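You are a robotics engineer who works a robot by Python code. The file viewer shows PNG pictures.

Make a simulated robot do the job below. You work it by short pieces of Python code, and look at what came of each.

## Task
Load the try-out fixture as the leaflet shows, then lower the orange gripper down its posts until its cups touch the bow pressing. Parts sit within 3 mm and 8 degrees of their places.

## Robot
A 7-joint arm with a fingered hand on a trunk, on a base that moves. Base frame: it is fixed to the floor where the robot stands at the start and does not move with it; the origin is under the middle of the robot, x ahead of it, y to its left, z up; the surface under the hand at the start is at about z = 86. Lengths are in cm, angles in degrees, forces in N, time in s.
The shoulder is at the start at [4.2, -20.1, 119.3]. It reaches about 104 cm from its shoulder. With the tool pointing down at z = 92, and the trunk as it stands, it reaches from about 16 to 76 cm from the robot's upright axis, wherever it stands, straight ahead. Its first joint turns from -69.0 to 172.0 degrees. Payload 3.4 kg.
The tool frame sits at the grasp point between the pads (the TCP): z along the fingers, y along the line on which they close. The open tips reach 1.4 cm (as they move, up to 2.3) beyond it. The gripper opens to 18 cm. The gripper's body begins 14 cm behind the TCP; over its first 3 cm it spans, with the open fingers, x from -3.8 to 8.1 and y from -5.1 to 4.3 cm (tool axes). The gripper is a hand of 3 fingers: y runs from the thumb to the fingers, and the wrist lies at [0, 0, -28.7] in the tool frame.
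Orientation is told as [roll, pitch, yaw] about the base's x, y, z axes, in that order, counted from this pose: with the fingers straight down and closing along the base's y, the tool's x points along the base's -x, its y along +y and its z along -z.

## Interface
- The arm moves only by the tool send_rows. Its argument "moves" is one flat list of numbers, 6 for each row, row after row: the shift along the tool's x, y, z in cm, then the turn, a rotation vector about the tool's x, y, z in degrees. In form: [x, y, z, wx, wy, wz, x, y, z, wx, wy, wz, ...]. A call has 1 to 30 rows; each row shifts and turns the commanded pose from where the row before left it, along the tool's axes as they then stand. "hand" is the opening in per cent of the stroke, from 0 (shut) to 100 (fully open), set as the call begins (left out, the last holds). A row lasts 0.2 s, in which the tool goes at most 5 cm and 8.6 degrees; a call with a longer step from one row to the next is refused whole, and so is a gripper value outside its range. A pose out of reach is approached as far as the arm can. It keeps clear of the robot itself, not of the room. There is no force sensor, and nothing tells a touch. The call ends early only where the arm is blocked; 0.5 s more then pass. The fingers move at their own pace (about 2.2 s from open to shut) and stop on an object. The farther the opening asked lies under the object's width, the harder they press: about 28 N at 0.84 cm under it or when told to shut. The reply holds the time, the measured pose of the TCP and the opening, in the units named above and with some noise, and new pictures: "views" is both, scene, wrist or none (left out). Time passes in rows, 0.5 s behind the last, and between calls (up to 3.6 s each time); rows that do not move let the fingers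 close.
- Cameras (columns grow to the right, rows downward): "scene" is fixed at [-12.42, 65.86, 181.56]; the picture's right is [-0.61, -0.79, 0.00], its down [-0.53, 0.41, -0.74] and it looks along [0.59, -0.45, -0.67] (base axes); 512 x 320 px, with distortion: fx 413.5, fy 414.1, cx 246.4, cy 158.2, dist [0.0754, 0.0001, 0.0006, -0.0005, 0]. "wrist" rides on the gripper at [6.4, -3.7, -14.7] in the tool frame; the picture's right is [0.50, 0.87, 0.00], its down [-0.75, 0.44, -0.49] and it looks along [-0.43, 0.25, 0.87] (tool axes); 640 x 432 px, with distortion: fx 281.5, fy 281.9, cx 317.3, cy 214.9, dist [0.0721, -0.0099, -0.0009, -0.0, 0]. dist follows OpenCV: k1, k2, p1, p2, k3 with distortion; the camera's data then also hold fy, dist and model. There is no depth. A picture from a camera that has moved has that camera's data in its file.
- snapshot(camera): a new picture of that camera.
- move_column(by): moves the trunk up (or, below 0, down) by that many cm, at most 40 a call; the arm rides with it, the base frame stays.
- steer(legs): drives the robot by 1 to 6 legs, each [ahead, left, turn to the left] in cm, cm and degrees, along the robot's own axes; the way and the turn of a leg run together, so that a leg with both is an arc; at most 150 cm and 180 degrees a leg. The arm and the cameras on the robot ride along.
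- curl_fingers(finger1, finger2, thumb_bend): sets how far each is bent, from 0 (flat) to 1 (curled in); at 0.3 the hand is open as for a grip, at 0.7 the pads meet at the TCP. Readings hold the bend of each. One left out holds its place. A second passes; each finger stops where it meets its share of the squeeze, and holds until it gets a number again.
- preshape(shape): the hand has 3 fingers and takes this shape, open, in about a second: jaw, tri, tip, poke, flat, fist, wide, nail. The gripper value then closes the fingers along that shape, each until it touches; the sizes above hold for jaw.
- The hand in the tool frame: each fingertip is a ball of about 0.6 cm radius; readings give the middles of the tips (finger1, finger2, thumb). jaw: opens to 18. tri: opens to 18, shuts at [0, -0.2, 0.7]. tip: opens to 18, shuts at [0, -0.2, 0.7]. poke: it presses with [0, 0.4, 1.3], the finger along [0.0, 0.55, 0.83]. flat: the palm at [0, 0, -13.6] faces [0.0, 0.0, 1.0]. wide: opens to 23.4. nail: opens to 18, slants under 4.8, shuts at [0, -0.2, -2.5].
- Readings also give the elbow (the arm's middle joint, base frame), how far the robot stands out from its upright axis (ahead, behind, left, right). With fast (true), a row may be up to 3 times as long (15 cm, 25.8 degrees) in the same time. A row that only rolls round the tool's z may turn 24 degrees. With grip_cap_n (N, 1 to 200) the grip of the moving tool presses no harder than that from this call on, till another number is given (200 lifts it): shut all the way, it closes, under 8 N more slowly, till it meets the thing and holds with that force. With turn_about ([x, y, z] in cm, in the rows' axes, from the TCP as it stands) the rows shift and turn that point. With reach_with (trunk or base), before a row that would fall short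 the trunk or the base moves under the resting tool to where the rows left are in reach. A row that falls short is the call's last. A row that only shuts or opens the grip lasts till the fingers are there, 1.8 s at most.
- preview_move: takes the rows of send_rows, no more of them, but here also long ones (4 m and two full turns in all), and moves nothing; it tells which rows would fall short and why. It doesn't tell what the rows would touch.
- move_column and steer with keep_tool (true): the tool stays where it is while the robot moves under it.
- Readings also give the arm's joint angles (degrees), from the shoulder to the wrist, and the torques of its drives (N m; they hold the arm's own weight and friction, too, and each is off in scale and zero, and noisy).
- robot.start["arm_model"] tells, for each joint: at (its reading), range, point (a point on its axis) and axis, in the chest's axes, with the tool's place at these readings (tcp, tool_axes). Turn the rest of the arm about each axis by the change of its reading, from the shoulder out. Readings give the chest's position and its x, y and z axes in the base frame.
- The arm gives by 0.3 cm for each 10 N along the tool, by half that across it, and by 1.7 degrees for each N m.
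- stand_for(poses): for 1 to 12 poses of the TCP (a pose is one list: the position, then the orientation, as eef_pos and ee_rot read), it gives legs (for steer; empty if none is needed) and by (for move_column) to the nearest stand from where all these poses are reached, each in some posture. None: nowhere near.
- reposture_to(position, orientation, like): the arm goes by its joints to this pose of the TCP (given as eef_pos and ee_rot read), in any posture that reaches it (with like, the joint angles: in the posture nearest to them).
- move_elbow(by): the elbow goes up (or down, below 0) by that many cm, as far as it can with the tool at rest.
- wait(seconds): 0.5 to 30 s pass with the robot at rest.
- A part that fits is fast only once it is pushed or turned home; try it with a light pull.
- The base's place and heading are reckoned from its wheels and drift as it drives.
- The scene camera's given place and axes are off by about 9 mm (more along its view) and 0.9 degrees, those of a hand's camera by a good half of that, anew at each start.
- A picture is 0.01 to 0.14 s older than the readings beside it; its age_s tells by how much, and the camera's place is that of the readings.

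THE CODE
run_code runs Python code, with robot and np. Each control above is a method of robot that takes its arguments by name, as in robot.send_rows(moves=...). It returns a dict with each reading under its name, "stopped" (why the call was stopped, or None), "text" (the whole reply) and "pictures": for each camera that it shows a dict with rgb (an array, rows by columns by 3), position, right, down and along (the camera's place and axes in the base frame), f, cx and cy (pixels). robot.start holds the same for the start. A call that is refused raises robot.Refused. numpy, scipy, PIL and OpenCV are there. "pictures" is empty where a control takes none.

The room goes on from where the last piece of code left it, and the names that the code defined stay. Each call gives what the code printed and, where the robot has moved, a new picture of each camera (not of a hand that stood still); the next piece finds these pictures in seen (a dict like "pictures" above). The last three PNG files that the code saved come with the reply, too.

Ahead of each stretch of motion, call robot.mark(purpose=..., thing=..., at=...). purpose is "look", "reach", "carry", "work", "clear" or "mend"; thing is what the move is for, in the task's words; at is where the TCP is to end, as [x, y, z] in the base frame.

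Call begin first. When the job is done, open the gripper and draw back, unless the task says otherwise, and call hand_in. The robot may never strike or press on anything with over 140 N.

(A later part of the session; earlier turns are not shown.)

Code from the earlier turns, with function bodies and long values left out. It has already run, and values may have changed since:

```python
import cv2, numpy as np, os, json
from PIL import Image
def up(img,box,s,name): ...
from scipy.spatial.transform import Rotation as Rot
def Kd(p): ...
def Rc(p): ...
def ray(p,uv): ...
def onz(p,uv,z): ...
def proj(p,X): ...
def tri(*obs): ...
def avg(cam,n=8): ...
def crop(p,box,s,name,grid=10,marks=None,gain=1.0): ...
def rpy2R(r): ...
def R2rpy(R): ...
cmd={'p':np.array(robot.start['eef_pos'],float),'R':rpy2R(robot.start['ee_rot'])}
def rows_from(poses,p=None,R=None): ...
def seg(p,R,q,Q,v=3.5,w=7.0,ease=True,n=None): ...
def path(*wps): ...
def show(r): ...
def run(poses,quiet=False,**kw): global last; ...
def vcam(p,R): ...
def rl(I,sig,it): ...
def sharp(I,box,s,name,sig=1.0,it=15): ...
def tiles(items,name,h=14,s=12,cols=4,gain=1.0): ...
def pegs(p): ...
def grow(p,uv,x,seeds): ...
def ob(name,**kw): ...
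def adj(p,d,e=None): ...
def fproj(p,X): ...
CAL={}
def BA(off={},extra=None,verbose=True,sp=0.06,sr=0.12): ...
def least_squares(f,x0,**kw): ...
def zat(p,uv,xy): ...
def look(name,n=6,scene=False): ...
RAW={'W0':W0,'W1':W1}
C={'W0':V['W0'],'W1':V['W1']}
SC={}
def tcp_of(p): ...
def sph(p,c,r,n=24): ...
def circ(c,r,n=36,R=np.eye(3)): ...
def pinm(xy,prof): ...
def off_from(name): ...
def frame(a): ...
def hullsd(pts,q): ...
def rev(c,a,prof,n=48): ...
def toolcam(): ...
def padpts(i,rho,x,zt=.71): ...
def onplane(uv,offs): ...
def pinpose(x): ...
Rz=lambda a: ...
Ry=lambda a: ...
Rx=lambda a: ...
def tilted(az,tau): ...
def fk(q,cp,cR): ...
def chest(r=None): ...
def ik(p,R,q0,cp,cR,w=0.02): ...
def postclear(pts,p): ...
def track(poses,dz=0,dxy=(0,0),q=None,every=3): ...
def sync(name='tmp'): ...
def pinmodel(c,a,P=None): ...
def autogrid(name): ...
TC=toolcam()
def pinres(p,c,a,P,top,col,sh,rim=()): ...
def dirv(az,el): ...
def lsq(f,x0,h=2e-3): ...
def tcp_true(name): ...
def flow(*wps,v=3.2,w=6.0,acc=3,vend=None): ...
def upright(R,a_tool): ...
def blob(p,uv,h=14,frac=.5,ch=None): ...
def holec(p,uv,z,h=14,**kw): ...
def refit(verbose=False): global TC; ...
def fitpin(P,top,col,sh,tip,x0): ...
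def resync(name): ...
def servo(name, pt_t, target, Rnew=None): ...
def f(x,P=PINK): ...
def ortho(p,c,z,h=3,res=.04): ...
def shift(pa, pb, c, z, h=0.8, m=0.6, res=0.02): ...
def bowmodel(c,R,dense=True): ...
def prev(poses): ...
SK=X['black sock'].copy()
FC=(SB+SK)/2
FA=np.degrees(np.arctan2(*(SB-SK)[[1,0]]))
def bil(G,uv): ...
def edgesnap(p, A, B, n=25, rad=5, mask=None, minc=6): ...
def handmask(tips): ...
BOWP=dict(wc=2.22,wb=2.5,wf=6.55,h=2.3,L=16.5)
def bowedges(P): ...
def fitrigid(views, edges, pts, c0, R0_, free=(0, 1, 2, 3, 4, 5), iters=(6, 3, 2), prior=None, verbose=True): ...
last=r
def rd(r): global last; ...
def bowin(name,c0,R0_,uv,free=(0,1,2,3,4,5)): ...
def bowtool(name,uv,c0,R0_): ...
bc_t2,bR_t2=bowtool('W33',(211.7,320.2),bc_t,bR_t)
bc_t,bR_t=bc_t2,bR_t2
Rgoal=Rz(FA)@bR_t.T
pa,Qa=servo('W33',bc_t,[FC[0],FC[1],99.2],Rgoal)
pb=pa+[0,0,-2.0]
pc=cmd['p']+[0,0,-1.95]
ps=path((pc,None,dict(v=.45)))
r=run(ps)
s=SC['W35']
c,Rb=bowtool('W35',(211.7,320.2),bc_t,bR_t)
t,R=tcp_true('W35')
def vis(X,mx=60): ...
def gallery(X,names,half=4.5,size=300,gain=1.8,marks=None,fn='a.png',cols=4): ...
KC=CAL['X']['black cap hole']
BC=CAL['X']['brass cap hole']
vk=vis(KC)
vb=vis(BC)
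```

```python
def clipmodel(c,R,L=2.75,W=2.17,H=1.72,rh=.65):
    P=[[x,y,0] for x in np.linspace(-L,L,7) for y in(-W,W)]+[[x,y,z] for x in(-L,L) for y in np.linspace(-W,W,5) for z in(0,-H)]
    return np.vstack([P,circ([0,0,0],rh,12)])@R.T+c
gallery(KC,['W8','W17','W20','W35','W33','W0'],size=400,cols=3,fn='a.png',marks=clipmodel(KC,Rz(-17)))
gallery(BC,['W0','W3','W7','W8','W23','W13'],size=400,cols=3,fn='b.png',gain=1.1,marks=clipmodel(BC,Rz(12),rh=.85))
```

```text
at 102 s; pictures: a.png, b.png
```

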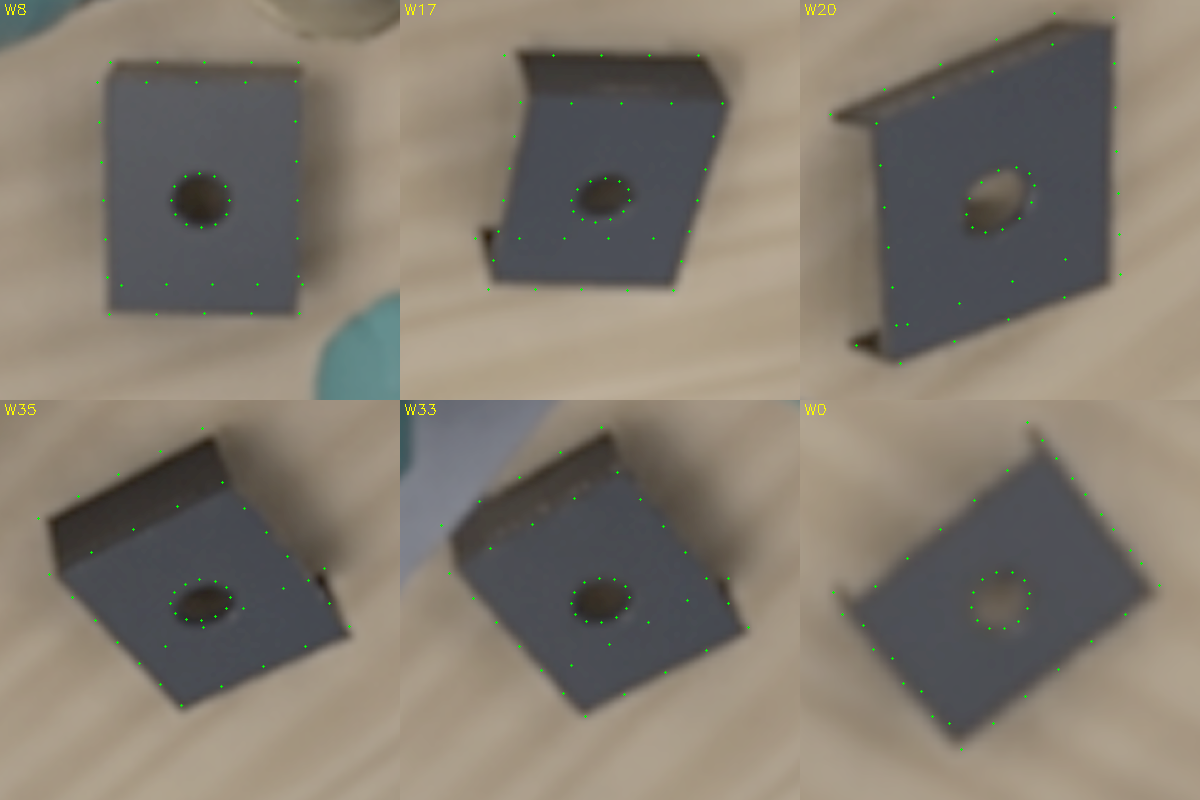

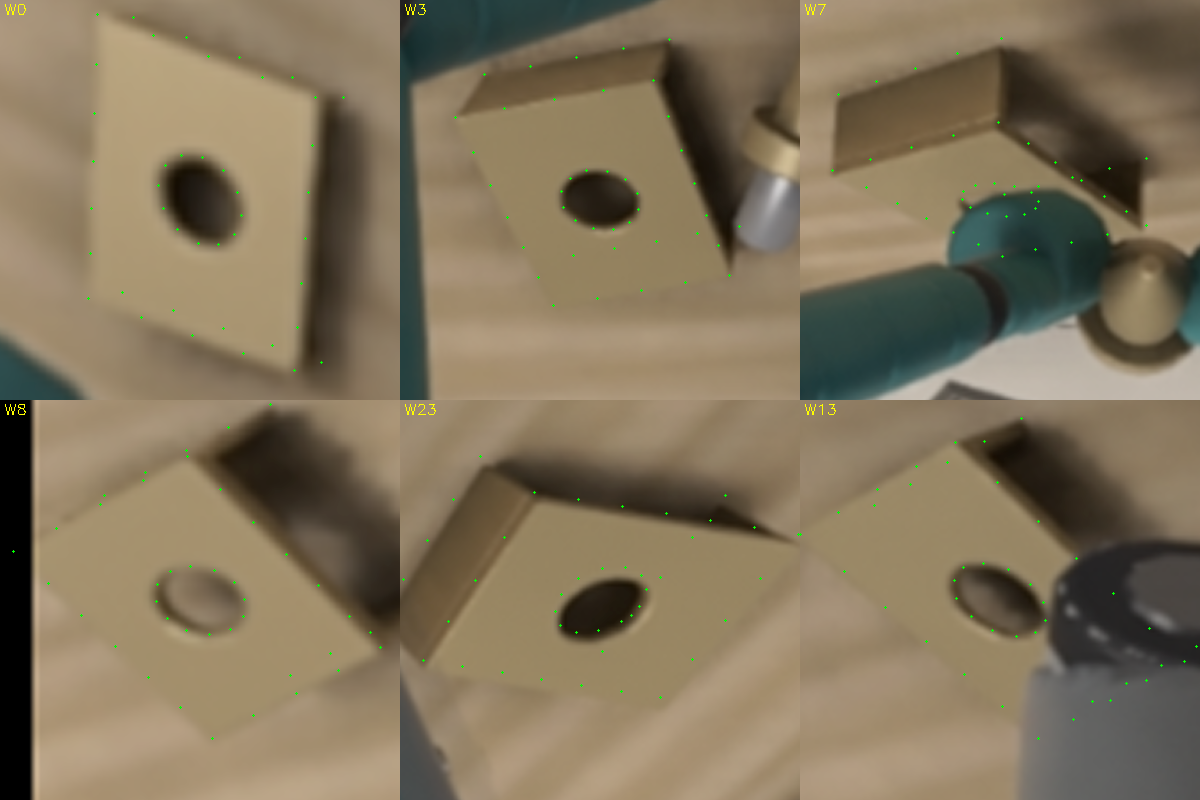

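```python
CL,CW,CH=2.75,2.15,1.68
A_=lambda *a:np.array(a,float)
ctop=[(A_(CL,-CW,0),A_(CL,CW,0)),(A_(-CL,-CW,0),A_(CL,-CW,0)),(A_(-CL,CW,0),A_(CL,CW,0))]
for k in ['W8','W33','W17','W35']:
    c,R=fitrigid([(C[k],None)],ctop,[(C[k],(0,0,0),fproj(C[k],KC),.01)],KC,Rz(-18),free=(0,1,5),iters=(2,1.4));print(k,c,Rot.from_matrix(R).as_euler('xyz',degrees=True))
robot.mark(purpose='clear',thing='bow pressing',at=list(cmd['p']+[0.6,0,4]))
r=robot.curl_fingers(finger1=.655,finger2=.655,thumb_bend=.39);rd(r);print(r['text'])
```

```text
fit [ 0.06 -0.    0.    0.    0.   -1.22] n 30 mad 0.22
W8 [51.48  7.69 87.7 ] [  0.     0.   -19.22]
fit [ 0.08 -0.02  0.    0.    0.   -0.94] n 27 mad 0.14
W33 [51.51  7.67 87.7 ] [  0.     0.   -18.94]
fit [-0.07  0.12  0.    0.    0.   -0.26] n 34 mad 0.34
W17 [51.36  7.81 87.7 ] [  0.     0.   -18.26]
fit [ 0.26 -0.14  0.    0.    0.   -0.87] n 26 mad 0.06
W35 [51.69  7.56 87.7 ] [  0.     0.   -18.87]
103.8 [35.58, 16.32, 94.82] [0.66, 0.65, 0.42] [[1.28, 0.93, 0.78], [-1.6, 0.9, 0.79], [-0.03, -7.37, 0.7]] [16.96, 0.91, 8.65, 0.41, -0.18, -0.21, -0.21]
time: 103.8
eef_pos: [35.58, 16.32, 94.82]
ee_rot: [0.9, -2.1, -85.8]
width: 6.74
shape: fingers
bend: [0.66, 0.65, 0.42]
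fingertips: [[1.28, 0.93, 0.78], [-1.6, 0.9, 0.79], [-0.03, -7.37, 0.7]]
joint angles: [91.7, 0.6, -107.1, 115.7, 83.5, -76.5, 111.6]
joint torques: [16.96, 0.91, 8.65, 0.41, -0.18, -0.21, -0.21]
elbow: [40.54, -17.42, 133.94]
trunk travel left (down, up): [-44.3, 9.9]
robot x, y, heading: [0.3, 0.32, -0.0]
stands out: [47.9, 25.6, 25.2, 26.9]
chest position: [0.52, -0.19, 133.84]
chest axes: [[1.0, 0.0001, -0.0081], [0.0, 1.0, 0.0013], [0.0081, -0.0013, 1.0]]
at 104 s; pictures: scene, wrist
```

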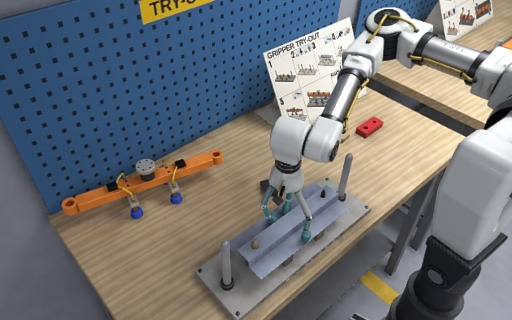

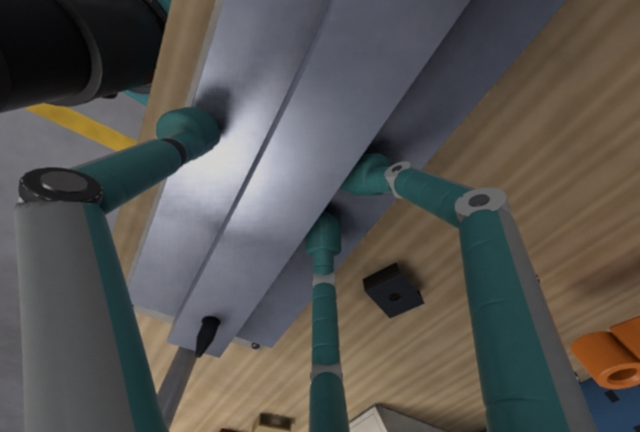

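```python
KC=A_(51.48,7.69,87.7);KA=-19.0
Rk=rpy2R([0,0,KA-90]);ek=dirv(KA,0);print(ek,Rk[:,1])
OFFC=cmd['p']-np.array(last['eef_pos']);print(OFFC)
g=KC+3.1*ek;g[2]=87.65
p0=cmd['p'].copy()
ps=flow((p0+[.7,.05,1.2],None),(p0+[1.6,0,4.2],None),(A_(48,11,99.5),rpy2R([0,-.5,-102])),(g+[-.6,.3,7.5],Rk),(g+[0,0,3.2],Rk),v=3.0)
print(len(ps))
if prev(ps):
    r=run(ps[:5],quiet=True) if False else None
    robot.mark(purpose='reach',thing='black clip',at=list(g))
    r=run(ps);rd(r)
    look('W36',scene=True)
    gallery(KC,['W36'],size=700,cols=1,half=7,marks=clipmodel(KC,Rz(KA),CL,CW,CH))
    s=SC['W36'];crop(s,(200,160,360,280),7,'b.png',grid=20)
```

```text
[ 0.95 -0.33  0.  ] [ 0.95 -0.33  0.  ]
[-0.22 -0.22 -0.16]
13
every row is in reach
{'stopped': None, 'time': 106.9, 'eef_pos': [54.69, 6.6, 90.82], 'ee_rot': [-0.2, -0.2, -109.3], 'width': 7.11, 'bend': [0.65, 0.65, 0.39], 'fingertips': [[1.61, 0.95, 0.83], [-1.55, 0.87, 0.86], [-0.04, -7.64, 0.67]], 'joint angles': [87.5, 12.2, -107.7, 93.9, 85.8, -72.2, 102.1], 'joint torques': [22.53, -0.14, 10.28, 0.19, -0.86, 0.13, -0.15], 'elbow': [40.43, -25.07, 130.98]}
cmd [54.41  6.68 90.85] [   0.    0. -109.]
106.9 [54.69, 6.6, 90.82] [0.65, 0.65, 0.39] [[1.61, 0.95, 0.83], [-1.55, 0.87, 0.86], [-0.04, -7.64, 0.67]] [22.53, -0.14, 10.28, 0.19, -0.86, 0.13, -0.15]
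at 107 s; pictures: scene, wrist, a.png, b.png
```

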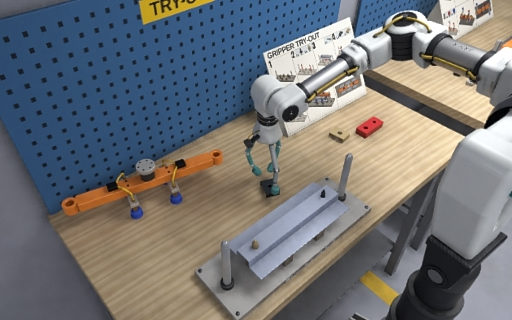

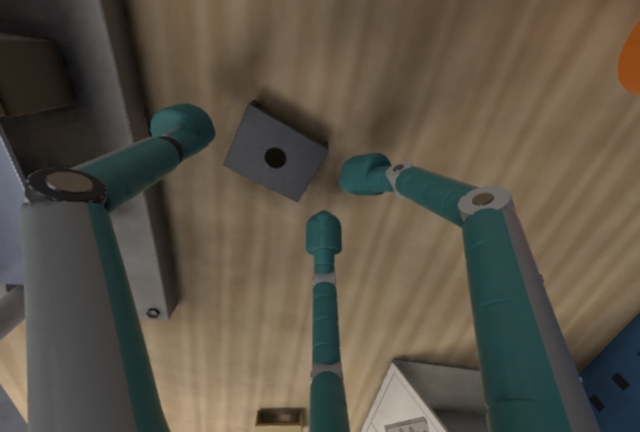

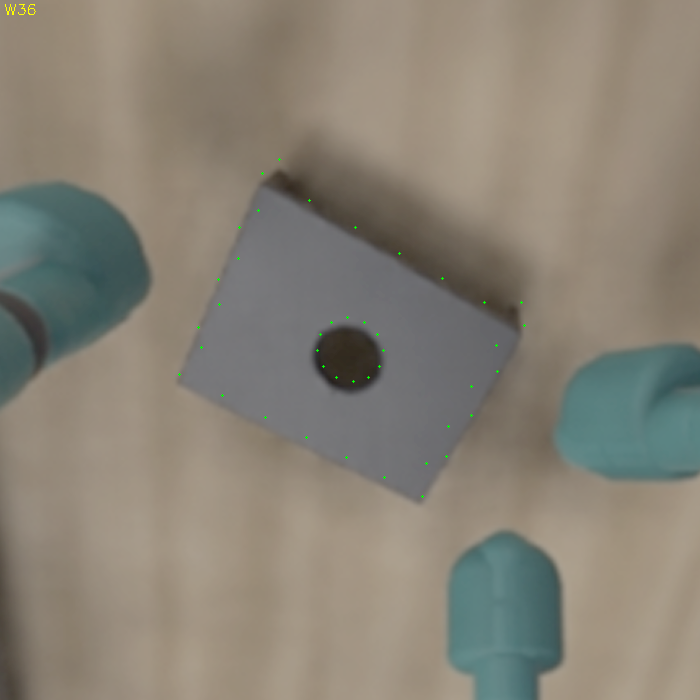

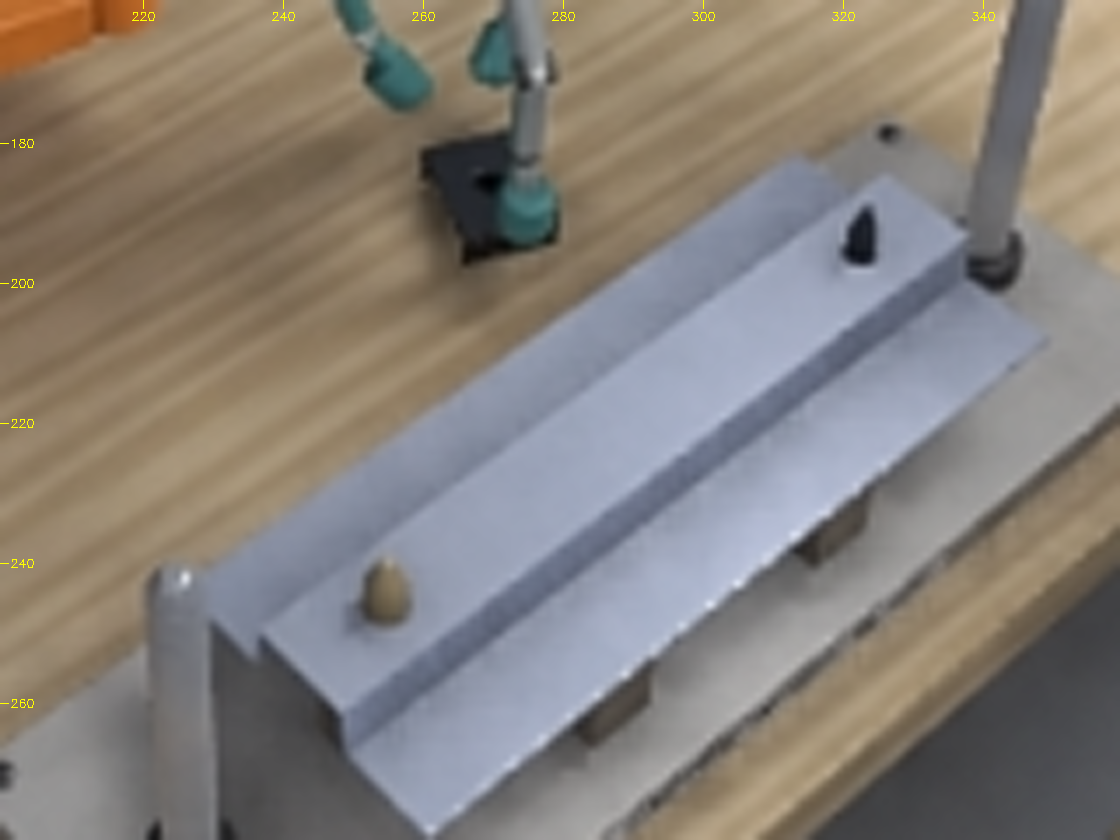

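```python
ctop4=ctop+[(A_(-CL,-CW,0),A_(-CL,CW,0))]
p=C['W36'];h,rr,u,sd=holec(p,fproj(p,KC),KC[2],h=16);print(h,rr,u,sd)
c,R=fitrigid([(p,None)],ctop4,[(p,(0,0,0),u,3)],KC,Rz(KA),free=(0,1,5),iters=(4,2));print(c,Rot.from_matrix(R).as_euler('xyz',degrees=True))
c2,R2=fitrigid([(p,None)],ctop4,[(p,(0,0,0),u,3)],KC,Rz(KA),free=(0,1,2,5),iters=(4,2));print(c2)
t,Rt=tcp_true('W36');print(t,R2rpy(Rt),'clip in tool',Rt.T@(c-t))
az=Rot.from_matrix(R).as_euler('xyz',degrees=True)[2]
Rg=rpy2R([0,0,az-90])
pa,Qa=servo('W36',A_(0,-3.1,1.2),c,Rg)
pb,_=servo('W36',A_(0,-3.0,0.25),c,Rg)
pc,_=servo('W36',A_(0,-2.6,0.1),c,Rg)
print(pa,pb,pc,R2rpy(Qa))
ps=flow((pa,Qa),(pb,Qa),(pc,Qa),v=1.0,acc=2)
print(len(ps))
if prev(ps):
    r=run(ps);rd(r)
    look('W37')
    gallery(KC,['W37'],size=700,cols=1,half=7,marks=clipmodel(KC,Rz(KA),CL,CW,CH))
```

```text
[51.45  7.49 87.7 ] 0.6824107107375527 [275.03 157.62] 0.008454876910959372
fit [-0.05 -0.2   0.    0.    0.    0.05] n 45 mad 0.55
[51.43  7.49 87.7 ] [  0.     0.   -18.95]
fit [-0.  -0.1  0.3  0.   0.  -0. ] n 43 mad 0.17
[51.48  7.59 88.  ]
[54.78  6.49 90.74] [   0.12   -0.08 -109.12] clip in tool [-0.14 -3.5   3.03]
[54.    6.68 89.01] [53.9   6.71 88.06] [53.52  6.84 87.91] [  -0.12    0.08 -108.84]
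5
every row is in reach
{'stopped': None, 'time': 108.1, 'eef_pos': [53.86, 6.96, 87.76], 'ee_rot': [-0.1, -0.2, -108.9], 'width': 7.12, 'bend': [0.65, 0.65, 0.39], 'fingertips': [[1.61, 0.95, 0.83], [-1.55, 0.87, 0.86], [-0.04, -7.64, 0.67]], 'joint angles': [85.6, 11.5, -109.9, 93.6, 83.7, -69.7, 102.9], 'joint torques': [22.78, -0.39, 10.48, -0.05, -0.83, 0.22, -0.12], 'elbow': [39.97, -24.36, 129.31]}
cmd [53.52  6.84 87.91] [  -0.12    0.08 -108.84]
108.1 [53.86, 6.96, 87.76] [0.65, 0.65, 0.39] [[1.61, 0.95, 0.83], [-1.55, 0.87, 0.86], [-0.04, -7.64, 0.67]] [22.78, -0.39, 10.48, -0.05, -0.83, 0.22, -0.12]
at 108 s; pictures: scene, wrist, a.png
```

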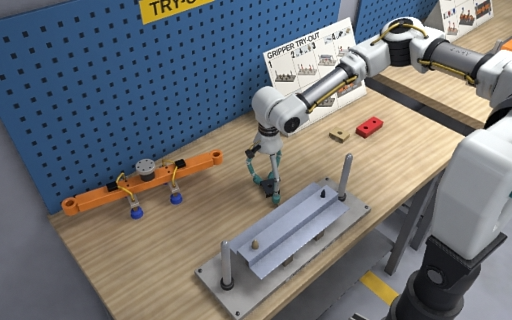

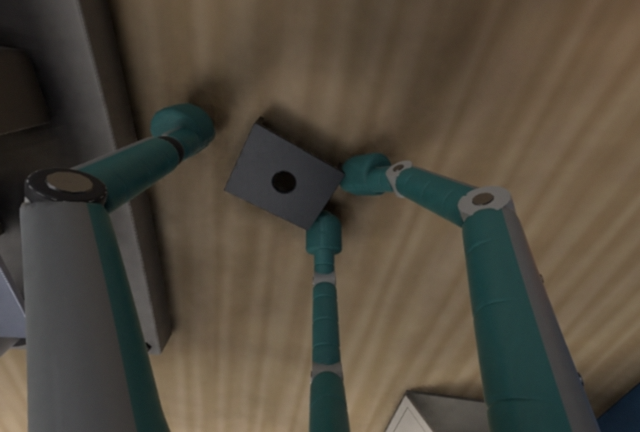

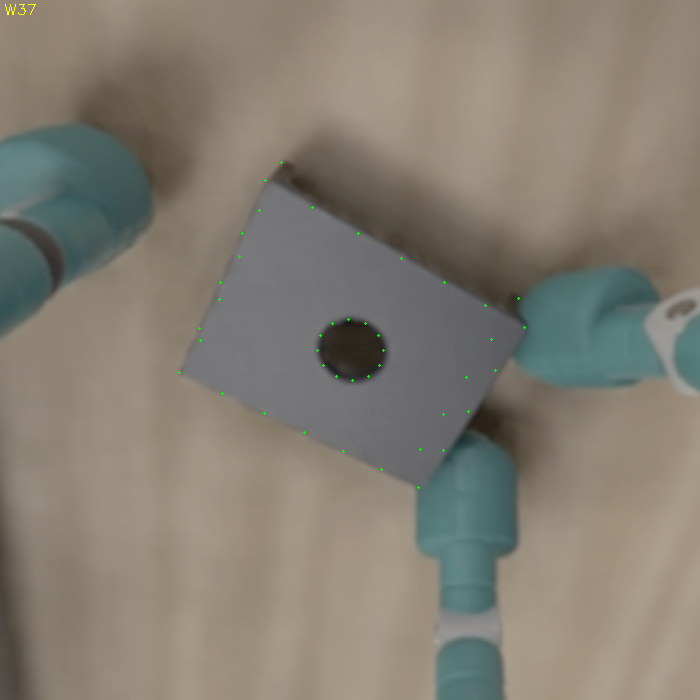

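```python
def cliptool(name,uv,c0,R0_,free=(0,1,2,3,4,5),prior=(1,1,.3,3,3,10),edges=None,mask=False):
    p=dict(TC);p['rgb']=RAW[name]['rgb']
    c,R=fitrigid([(p,None)],edges or ctop4,[(p,(0,0,0),uv,3)],c0,R0_,free=free,iters=(4,2),prior=prior)
    print('clip in tool',c,Rot.from_matrix(R@CR0.T).as_euler('xyz',degrees=True));return c,R
CR0=np.array([[0,1,0],[1,0,0],[0,0,-1.]])
p=C['W37'];h,rr,u,sd=holec(p,fproj(p,KC),KC[2],h=18)
cc,cR=cliptool('W37',u,A_(0,-2.6,.1),CR0,free=(0,1,2,5))
if abs(cc[0])<.35:
    r=robot.curl_fingers(thumb_bend=.62);rd(r)
    look('W38')
    gallery(KC,['W38'],size=700,cols=1,half=7,marks=clipmodel(KC,Rz(KA),CL,CW,CH))
```

```text
fit [-0.02  0.03 -0.28  0.    0.   -0.56] n 50 mad 0.19
clip in tool [-0.02 -2.57 -0.18] [0.   0.   0.56]
109.3 [53.87, 6.92, 87.78] [0.64, 0.64, 0.53] [[1.51, 1.3, 0.64], [-1.61, 1.28, 0.74], [-0.04, -5.02, 0.87]] [21.89, -0.48, 10.16, -0.24, -0.6, 0.01, -0.17]
at 109 s; pictures: scene, wrist, a.png
```

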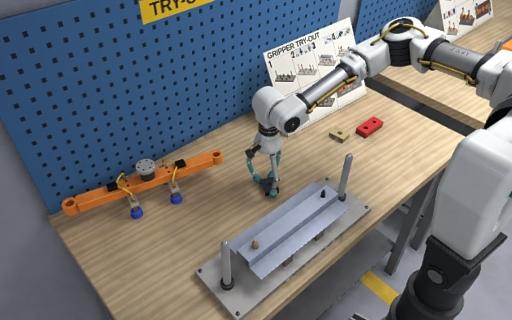

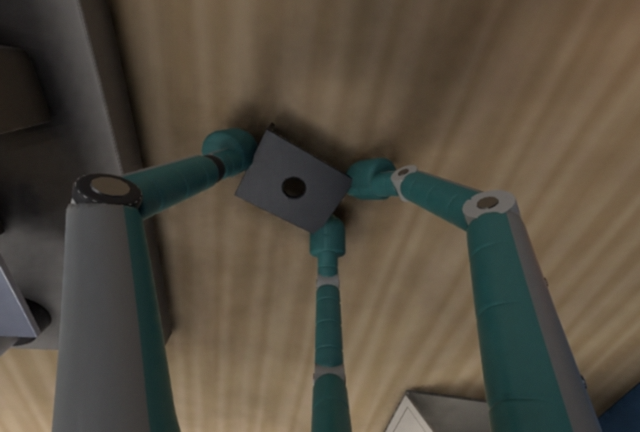

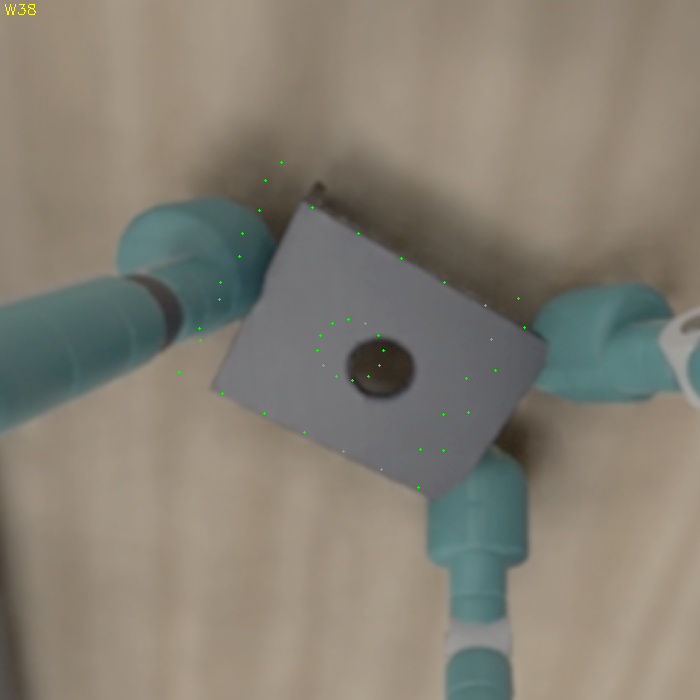

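```python
p=C['W38'];h,rr,u,sd=holec(p,(293.5,187),KC[2],h=18)
cc,cR=cliptool('W38',u,A_(0,-1.9,-.18),CR0,prior=(1,1,.5,10,10,10))
Rn=rpy2R([0,0,FA-180]);print(Rn[:,1])
pg,Qg=servo('W38',cc,A_(SK[0],SK[1],100.7),Rn);print(pg,R2rpy(Qg))
p0=cmd['p'].copy()
ps=flow((p0+[0,0,2.5],None),(p0+[-1.5,-.3,9],None),(pg+[7,1.3,1.2],rpy2R([0,0,-93])),(pg,Qg),v=2.8)
print(len(ps))
if prev(ps):
    robot.mark(purpose='carry',thing='black clip',at=list(pg+[0,0,-5]))
    r=run(ps);rd(r)
    look('W39',scene=True)
    t,R=tcp_true('W39')
    gallery(t+R@cc,['W39'],size=800,cols=1,half=7,marks=np.vstack([clipmodel(t+R@cc,R@cR,CL,CW,CH),[SK+[0,0,3.75]]]))
    s=SC['W39'];crop(s,(280,150,360,220),12,'b.png',grid=20)
```

```text
fit [-0.07 -0.01  0.04 -0.35  0.72 -1.38] n 47 mad 0.14
clip in tool [-0.07 -1.91 -0.14] [ 0.72 -0.36  1.38]
[1.   0.07 0.  ]
[ 35.99   3.35 100.6 ] [ -0.26  -0.09 -86.21]
13
every row is in reach
{'stopped': None, 'time': 112.4, 'eef_pos': [36.05, 3.31, 100.71], 'ee_rot': [-0.3, -0.4, -86.2], 'width': 4.98, 'bend': [0.65, 0.64, 0.53], 'fingertips': [[1.51, 1.17, 0.68], [-1.56, 1.22, 0.65], [0.04, -5.05, 0.92]], 'joint angles': [98.0, 22.4, -104.1, 133.3, 88.0, -77.4, 106.5], 'joint torques': [18.03, 0.4, 10.1, 0.17, -0.84, 0.17, -0.06], 'elbow': [38.51, -31.88, 137.82]}
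cmd [ 35.99   3.35 100.6 ] [ -0.26  -0.09 -86.21]
112.4 [36.05, 3.31, 100.71] [0.65, 0.64, 0.53] [[1.51, 1.17, 0.68], [-1.56, 1.22, 0.65], [0.04, -5.05, 0.92]] [18.03, 0.4, 10.1, 0.17, -0.84, 0.17, -0.06]
at 112 s; pictures: scene, wrist, a.png, b.png
```

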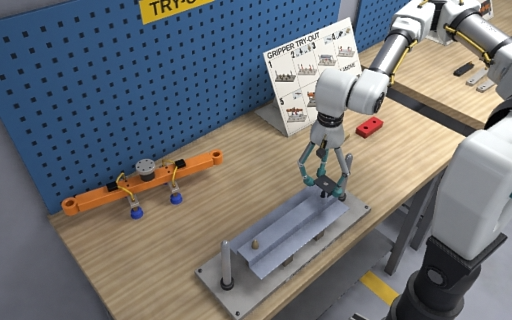

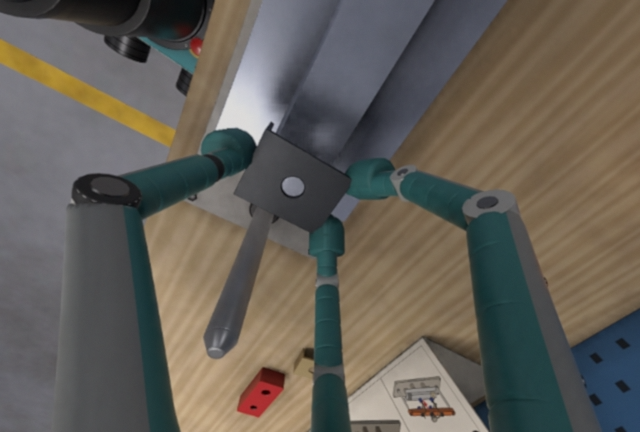

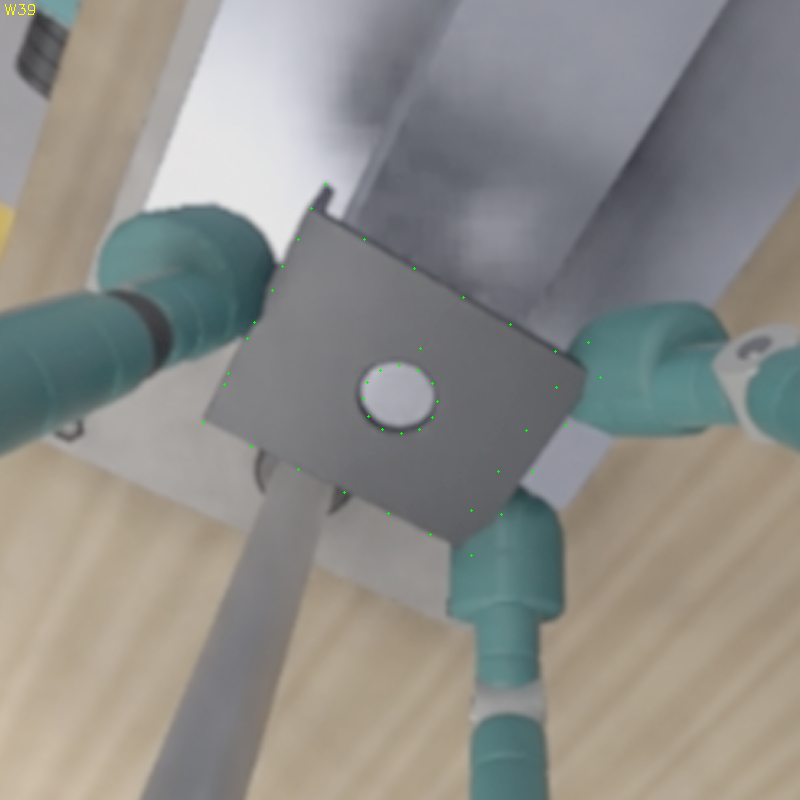

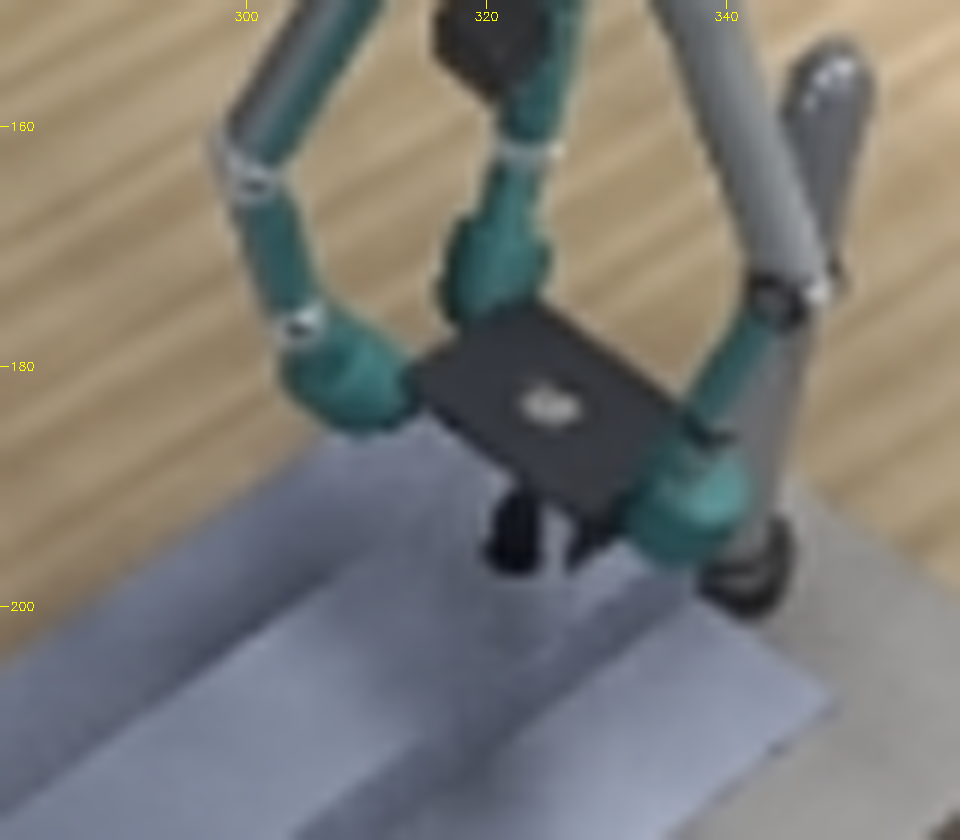

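```python
p=C['W39'];t,R=tcp_true('W39')
cc,cR=cliptool('W39',(292.6,186.6),cc,cR,prior=(1,1,.5,10,10,10))
cw=t+R@cc;print('clip',cw,Rot.from_matrix(R@cR).as_euler('xyz',degrees=True))
s=SC['W39'];print('scene',onz(s,np.array([325.4,183.2]),cw[2]),fproj(s,cw), fproj(s,SK+[0,0,3.75]),fproj(s,SK+[0,0,1.15]))
m=handmask(RAW['W39']['last']['fingertips']).copy()
mm=np.zeros(m.shape,np.uint8);cv2.circle(mm,(292,180),70,1,-1);m=m|(mm>0)
cb,Rb=fitrigid([(p,m)],bowedges(BOWP),[],A_(FC[0],FC[1],95.38),Rz(FA),free=(0,1,2,5),iters=(5,3,2),prior=(.5,.1,.3,1,1,2))
print(cb,Rot.from_matrix(Rb).as_euler('xyz',degrees=True),'hole',cb+Rb@[-12.5,0,0],SK)
for k in ['plate screw','scr R near']: print(k,fproj(p,CAL['X'][k]))
autogrid('W39')
crop(p,(150,0,520,380),3,'a.png',grid=20,marks=fproj(p,np.vstack([bowmodel(cb,Rb),[CAL['X']['scr R near']]])))
```

```text
fit [ 0.02 -0.07  0.02 -0.63 -0.46  0.32] n 47 mad 0.29
clip in tool [-0.05 -1.98 -0.12] [ 0.26 -0.99  1.05]
clip [ 34.22   3.38 100.99] [-1.19  0.44  2.77]
scene [ 33.94   3.7  100.99] [325.52 182.04] [323.43 188.83] [322.22 195.22]
fit [-0.02 -0.    0.2   0.    0.   -0.25] n 51 mad 0.2
[33.66 15.79 95.58] [ 0.    0.   93.68] hole [34.46  3.32 95.58] [34.55  3.29 94.24]
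plate screw [311.76 250.27]
scr R near [192.16 195.19]
W39 3 [0.09 0.17] [0.   0.01]
at 112 s; pictures: a.png
```

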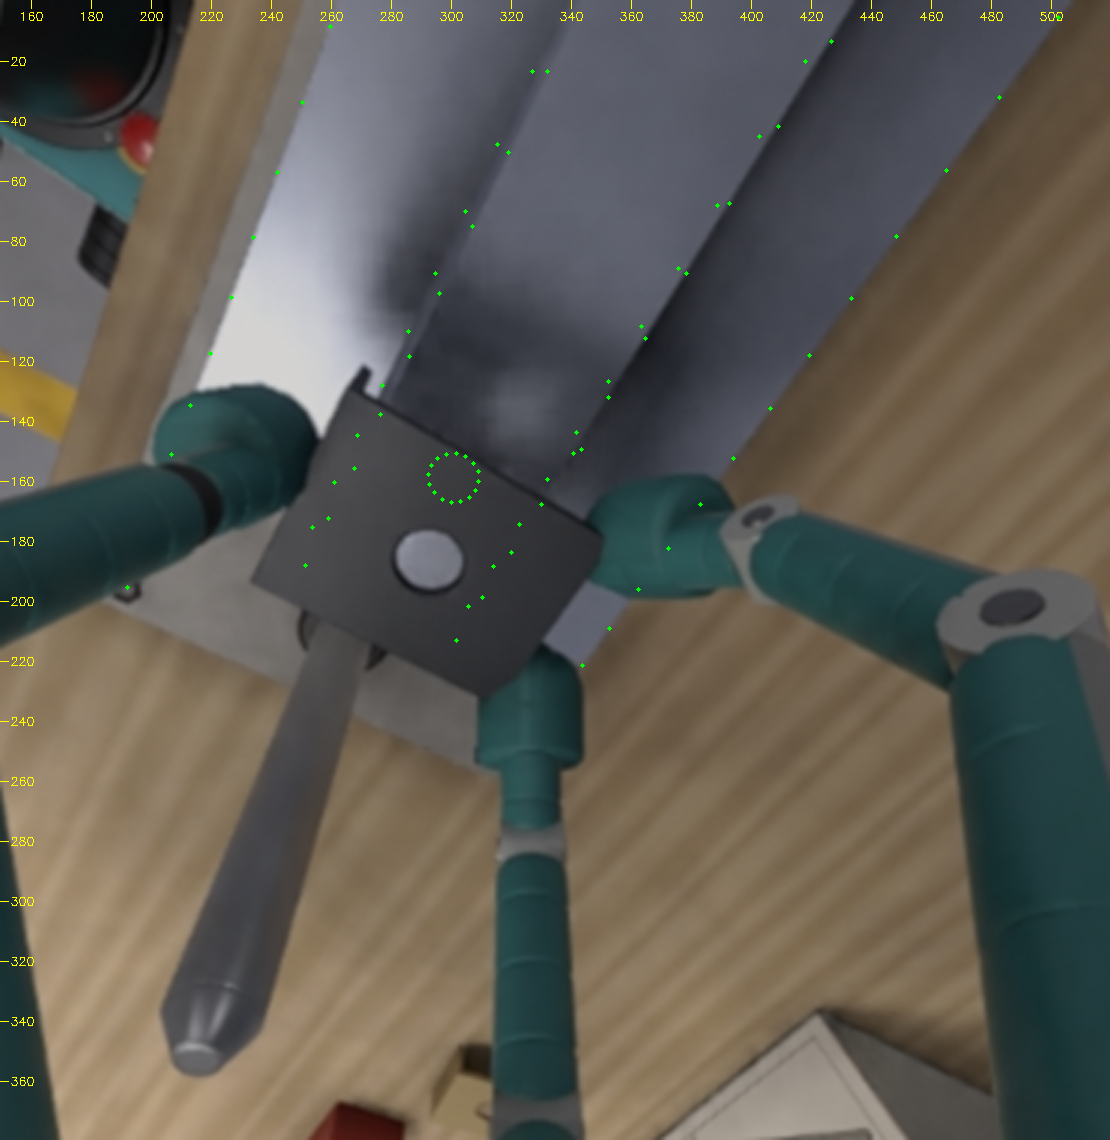

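```python
Rgoal=Rz(93.75-90)@cR.T
pa,Qa=servo('W39',cc,A_(34.49,3.31,99.6),Rgoal);print(pa,R2rpy(Qa))
ps=flow((pa,Qa),(pa+[0,0,-1.9],Qa),v=.8,acc=2)
if prev(ps):
    r=run(ps);rd(r)
    look('W40',scene=True)
    t,R=tcp_true('W40')
    gallery(t+R@cc,['W40'],size=800,cols=1,half=5,marks=np.vstack([clipmodel(t+R@cc,R@cR,CL,CW,CH),[SK+[0,0,3.75]]]))
    s=SC['W40'];crop(s,(280,150,360,220),12,'b.png',grid=20)
```

```text
[36.25  3.32 99.22] [  0.2    1.09 -85.23]
every row is in reach
{'stopped': None, 'time': 114.0, 'eef_pos': [36.41, 3.46, 97.43], 'ee_rot': [0.4, 0.8, -85.5], 'width': 4.98, 'bend': [0.65, 0.64, 0.53], 'fingertips': [[1.51, 1.17, 0.68], [-1.56, 1.22, 0.65], [0.04, -5.05, 0.92]], 'joint angles': [94.5, 23.0, -107.4, 133.2, 81.1, -75.3, 106.2], 'joint torques': [17.75, -0.47, 9.26, 1.09, -0.96, 0.19, -0.13], 'elbow': [38.7, -32.28, 135.41]}
cmd [36.25  3.32 97.32] [  0.2    1.09 -85.23]
114.0 [36.41, 3.46, 97.43] [0.65, 0.64, 0.53] [[1.51, 1.17, 0.68], [-1.56, 1.22, 0.65], [0.04, -5.05, 0.92]] [17.75, -0.47, 9.26, 1.09, -0.96, 0.19, -0.13]
at 114 s; pictures: scene, wrist, a.png, b.png
```

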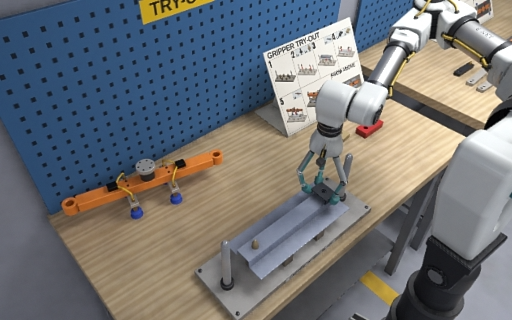

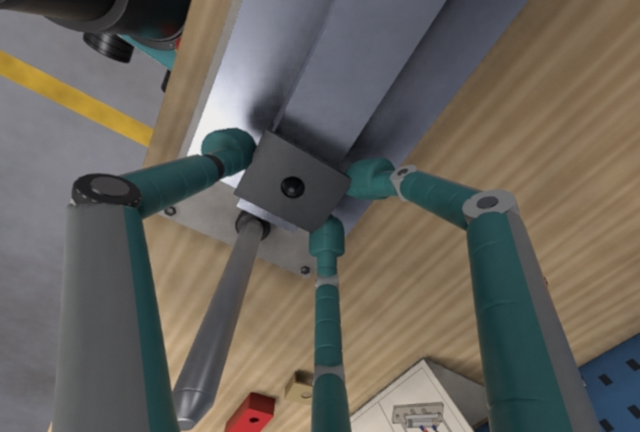

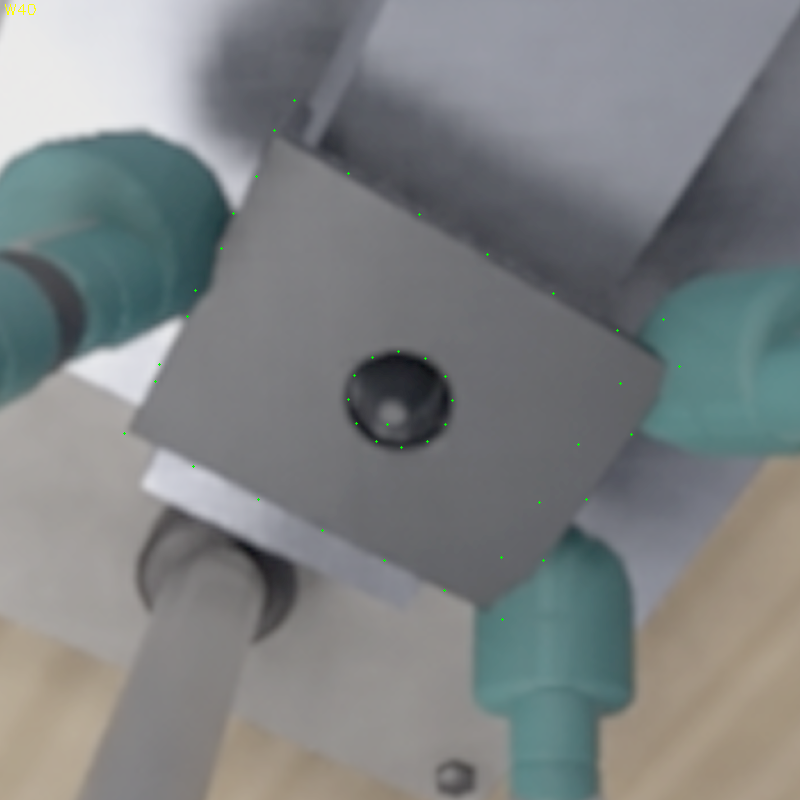

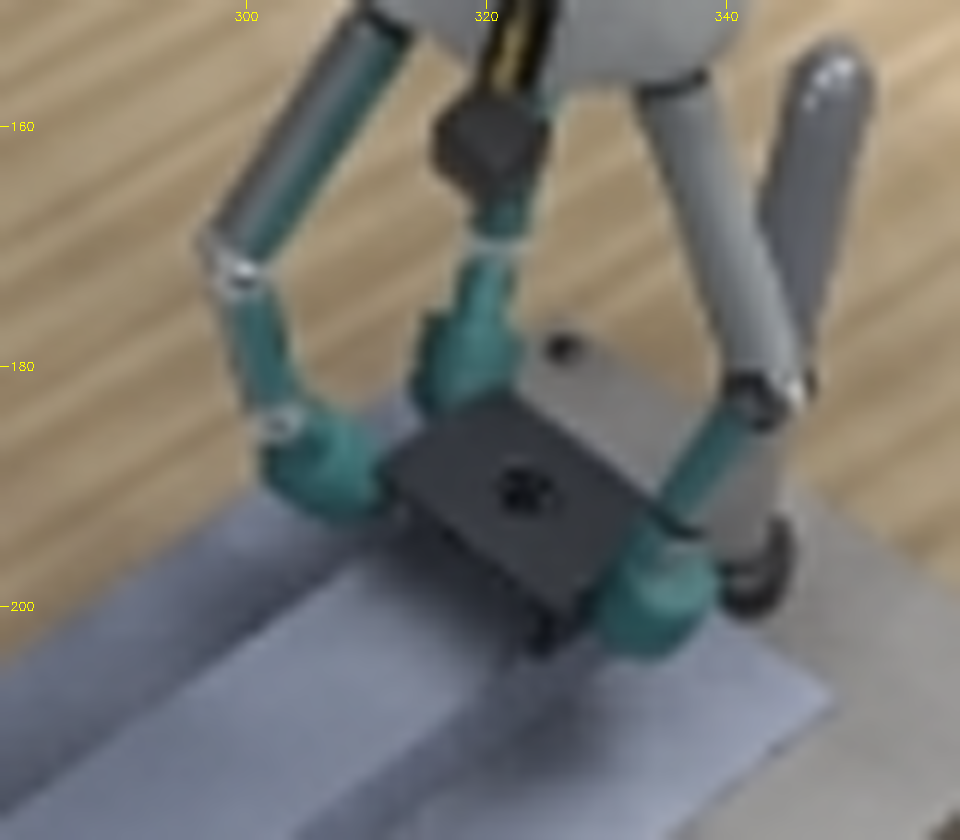

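```python
ps=path((cmd['p']+[0,0,-2.05],None,dict(v=.45)))
r=run(ps);rd(r)
look('W41',scene=True)
t,R=tcp_true('W41')
c1,R1=cliptool('W41',(292.6,186.6),cc,cR,prior=(1,1,.5,10,10,10));print(t+R@c1)
gallery(t+R@cc,['W41'],size=800,cols=1,half=5,marks=np.vstack([clipmodel(t+R@cc,R@cR,CL,CW,CH),[SK+[0,0,3.75]]]))
s=SC['W41'];crop(s,(280,150,360,220),12,'b.png',grid=20)
```

```text
{'stopped': None, 'time': 115.6, 'eef_pos': [36.47, 3.3, 95.66], 'ee_rot': [0.0, 1.0, -85.4], 'width': 4.98, 'bend': [0.65, 0.65, 0.52], 'fingertips': [[1.51, 1.17, 0.68], [-1.5, 1.08, 0.65], [0.04, -5.05, 0.92]], 'joint angles': [93.5, 22.8, -109.2, 132.1, 79.7, -74.0, 105.6], 'joint torques': [15.07, -0.21, 6.53, 0.04, -0.55, -0.06, -0.23], 'elbow': [38.93, -32.08, 134.2]}
cmd [36.25  3.32 95.27] [  0.2    1.09 -85.23]
115.6 [36.47, 3.3, 95.66] [0.65, 0.65, 0.52] [[1.51, 1.17, 0.68], [-1.5, 1.08, 0.65], [0.04, -5.05, 0.92]] [15.07, -0.21, 6.53, 0.04, -0.55, -0.06, -0.23]
fit [ 0.08 -0.03 -0.08 -3.32  0.54 -0.08] n 47 mad 0.17
clip in tool [ 0.03 -2.01 -0.2 ] [ 0.8  -4.31  1.1 ]
[34.68  3.34 95.94]
at 116 s; pictures: scene, wrist, a.png, b.png
```

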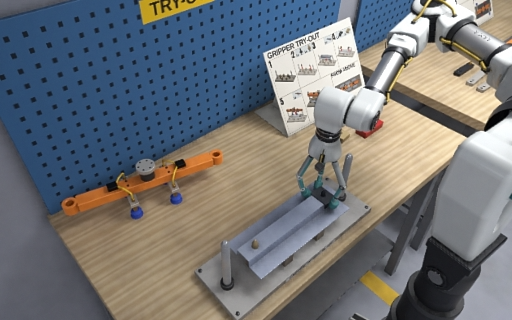

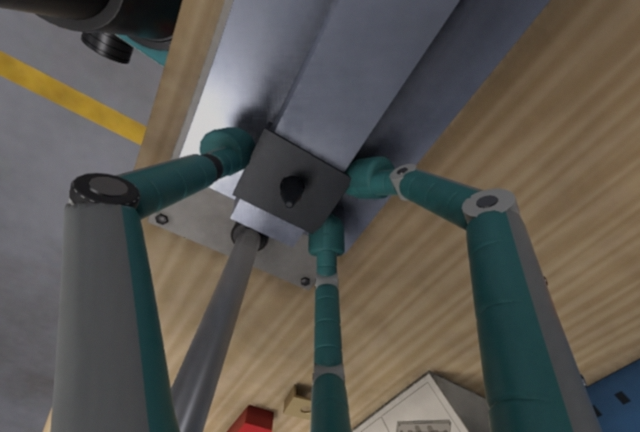

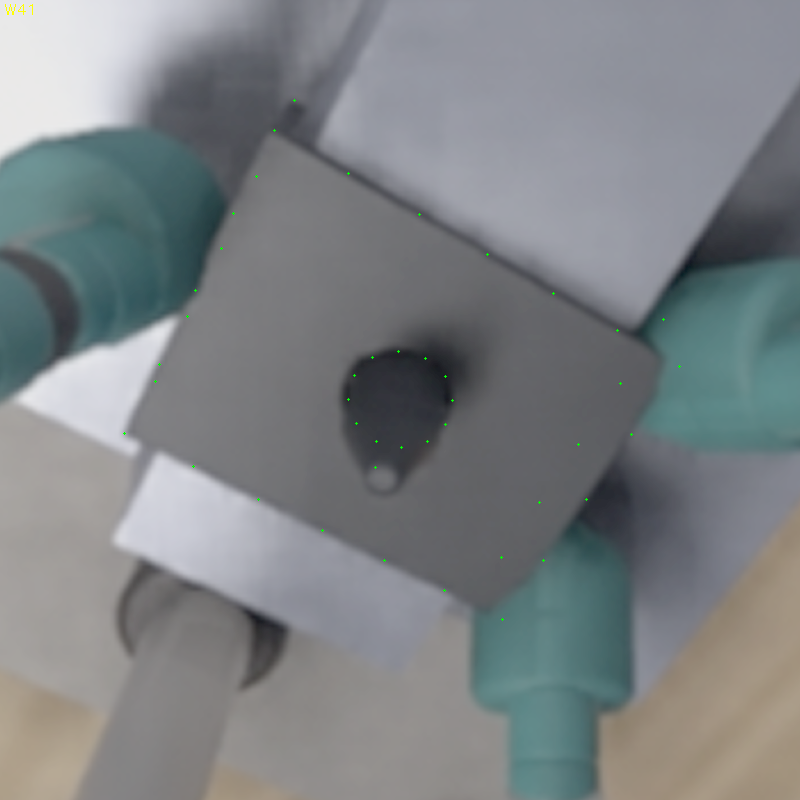

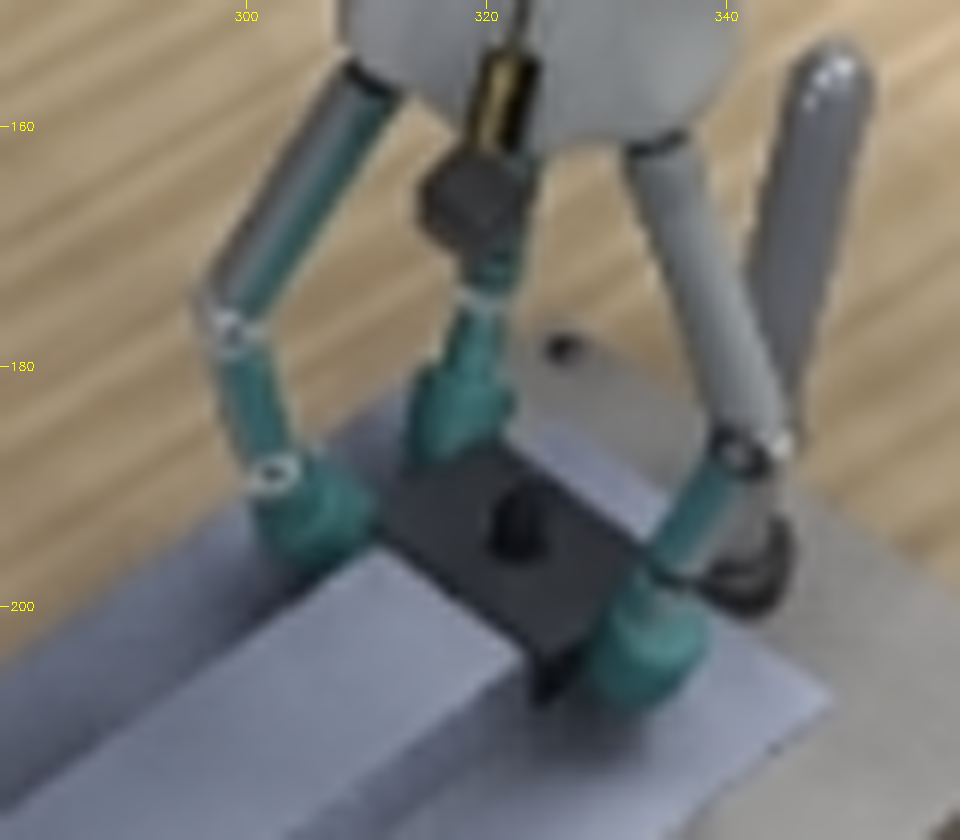

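```python
BC=A_(56.05,-27.87,87.7);BA_=12.0
Rb_=rpy2R([0,0,BA_-90]);eb=dirv(BA_,0)
g=BC+3.0*eb+[-.2,-.1,0];g[2]=87.8
p0=cmd['p'].copy()
ps=flow((p0+[.75,.05,1.3],None),(p0+[1.5,.1,5.0],None),(A_(48,2,101.6),rpy2R([0,0,-84])),(A_(56,-11,99.5),rpy2R([0,0,-81])),(g+[-.1,1.2,7.0],Rb_),(g+[0,0,3.2],Rb_),v=3.4)
print(len(ps))
for q,Q in ps:
    th=q+Q@A_(0,-7.6,.7);kn=q+Q@A_(0,-9,-7);f2=q+Q@A_(-5.5,3.2,-7);print(q,th,np.hypot(*(kn[:2]-[35.05,-5.6])).round(1),np.hypot(*(f2[:2]-[35.05,-5.6])).round(1))
if prev(ps):
    robot.mark(purpose='clear',thing='black clip',at=list(p0+[1.5,.1,5]))
    r=robot.curl_fingers(finger1=.655,finger2=.655,thumb_bend=.39);rd(r)
    look('W42')
    t,R=tcp_true('W42')
    gallery(t+R@cc,['W42'],size=800,cols=1,half=7)
```

```text
18
[36.7   3.35 95.94] [29.13  2.73 95.21] 10.9 6.4
[37.32  3.39 98.24] [29.74  2.78 97.51] 10.5 6.9
[ 38.91   3.35 100.73] [ 31.34   2.72 100.01] 9.6 8.3
[ 42.22   3.02 101.25] [ 34.65   2.34 100.54] 7.9 11.4
[ 45.54   2.55 101.52] [ 37.97   1.81 100.81] 7.4 14.5
[ 48.76   1.66 101.58] [ 41.21   0.84 100.88] 7.9 17.6
[ 51.19  -0.63 101.3 ] [ 43.64  -1.53 100.6 ] 8.2 20.0
[ 52.97  -3.44 100.87] [ 45.43  -4.43 100.17] 9.0 22.0
[ 54.39  -6.45 100.36] [46.87 -7.51 99.66] 10.6 24.0
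[55.55 -9.55 99.79] [ 48.04 -10.7   99.09] 12.8 26.1
[ 56.45 -12.73  99.16] [ 48.95 -13.97  98.46] 15.2 28.2
[ 57.14 -15.96  98.55] [ 49.66 -17.3   97.85] 17.8 30.3
[ 57.72 -19.21  97.86] [ 50.26 -20.63  97.16] 20.6 32.6
[ 58.22 -22.4   96.95] [ 50.77 -23.92  96.25] 23.5 34.9
[ 58.61 -25.4   95.5 ] [ 51.17 -26.97  94.8 ] 26.2 37.1
[ 58.75 -26.87  93.19] [ 51.32 -28.45  92.49] 27.5 38.2
[ 58.78 -27.25  91.55] [ 51.35 -28.83  90.85] 27.9 38.5
[ 58.78 -27.35  91.  ] [ 51.35 -28.93  90.3 ] 27.9 38.5
every row is in reach
116.6 [36.72, 3.38, 95.39] [0.65, 0.65, 0.36] [[1.64, 0.79, 0.82], [-1.66, 0.85, 0.86], [-0.03, -8.24, 0.83]] [15.7, -1.36, 7.98, 2.99, 0.5, 0.34, -0.18]
at 117 s; pictures: scene, wrist, a.png
```

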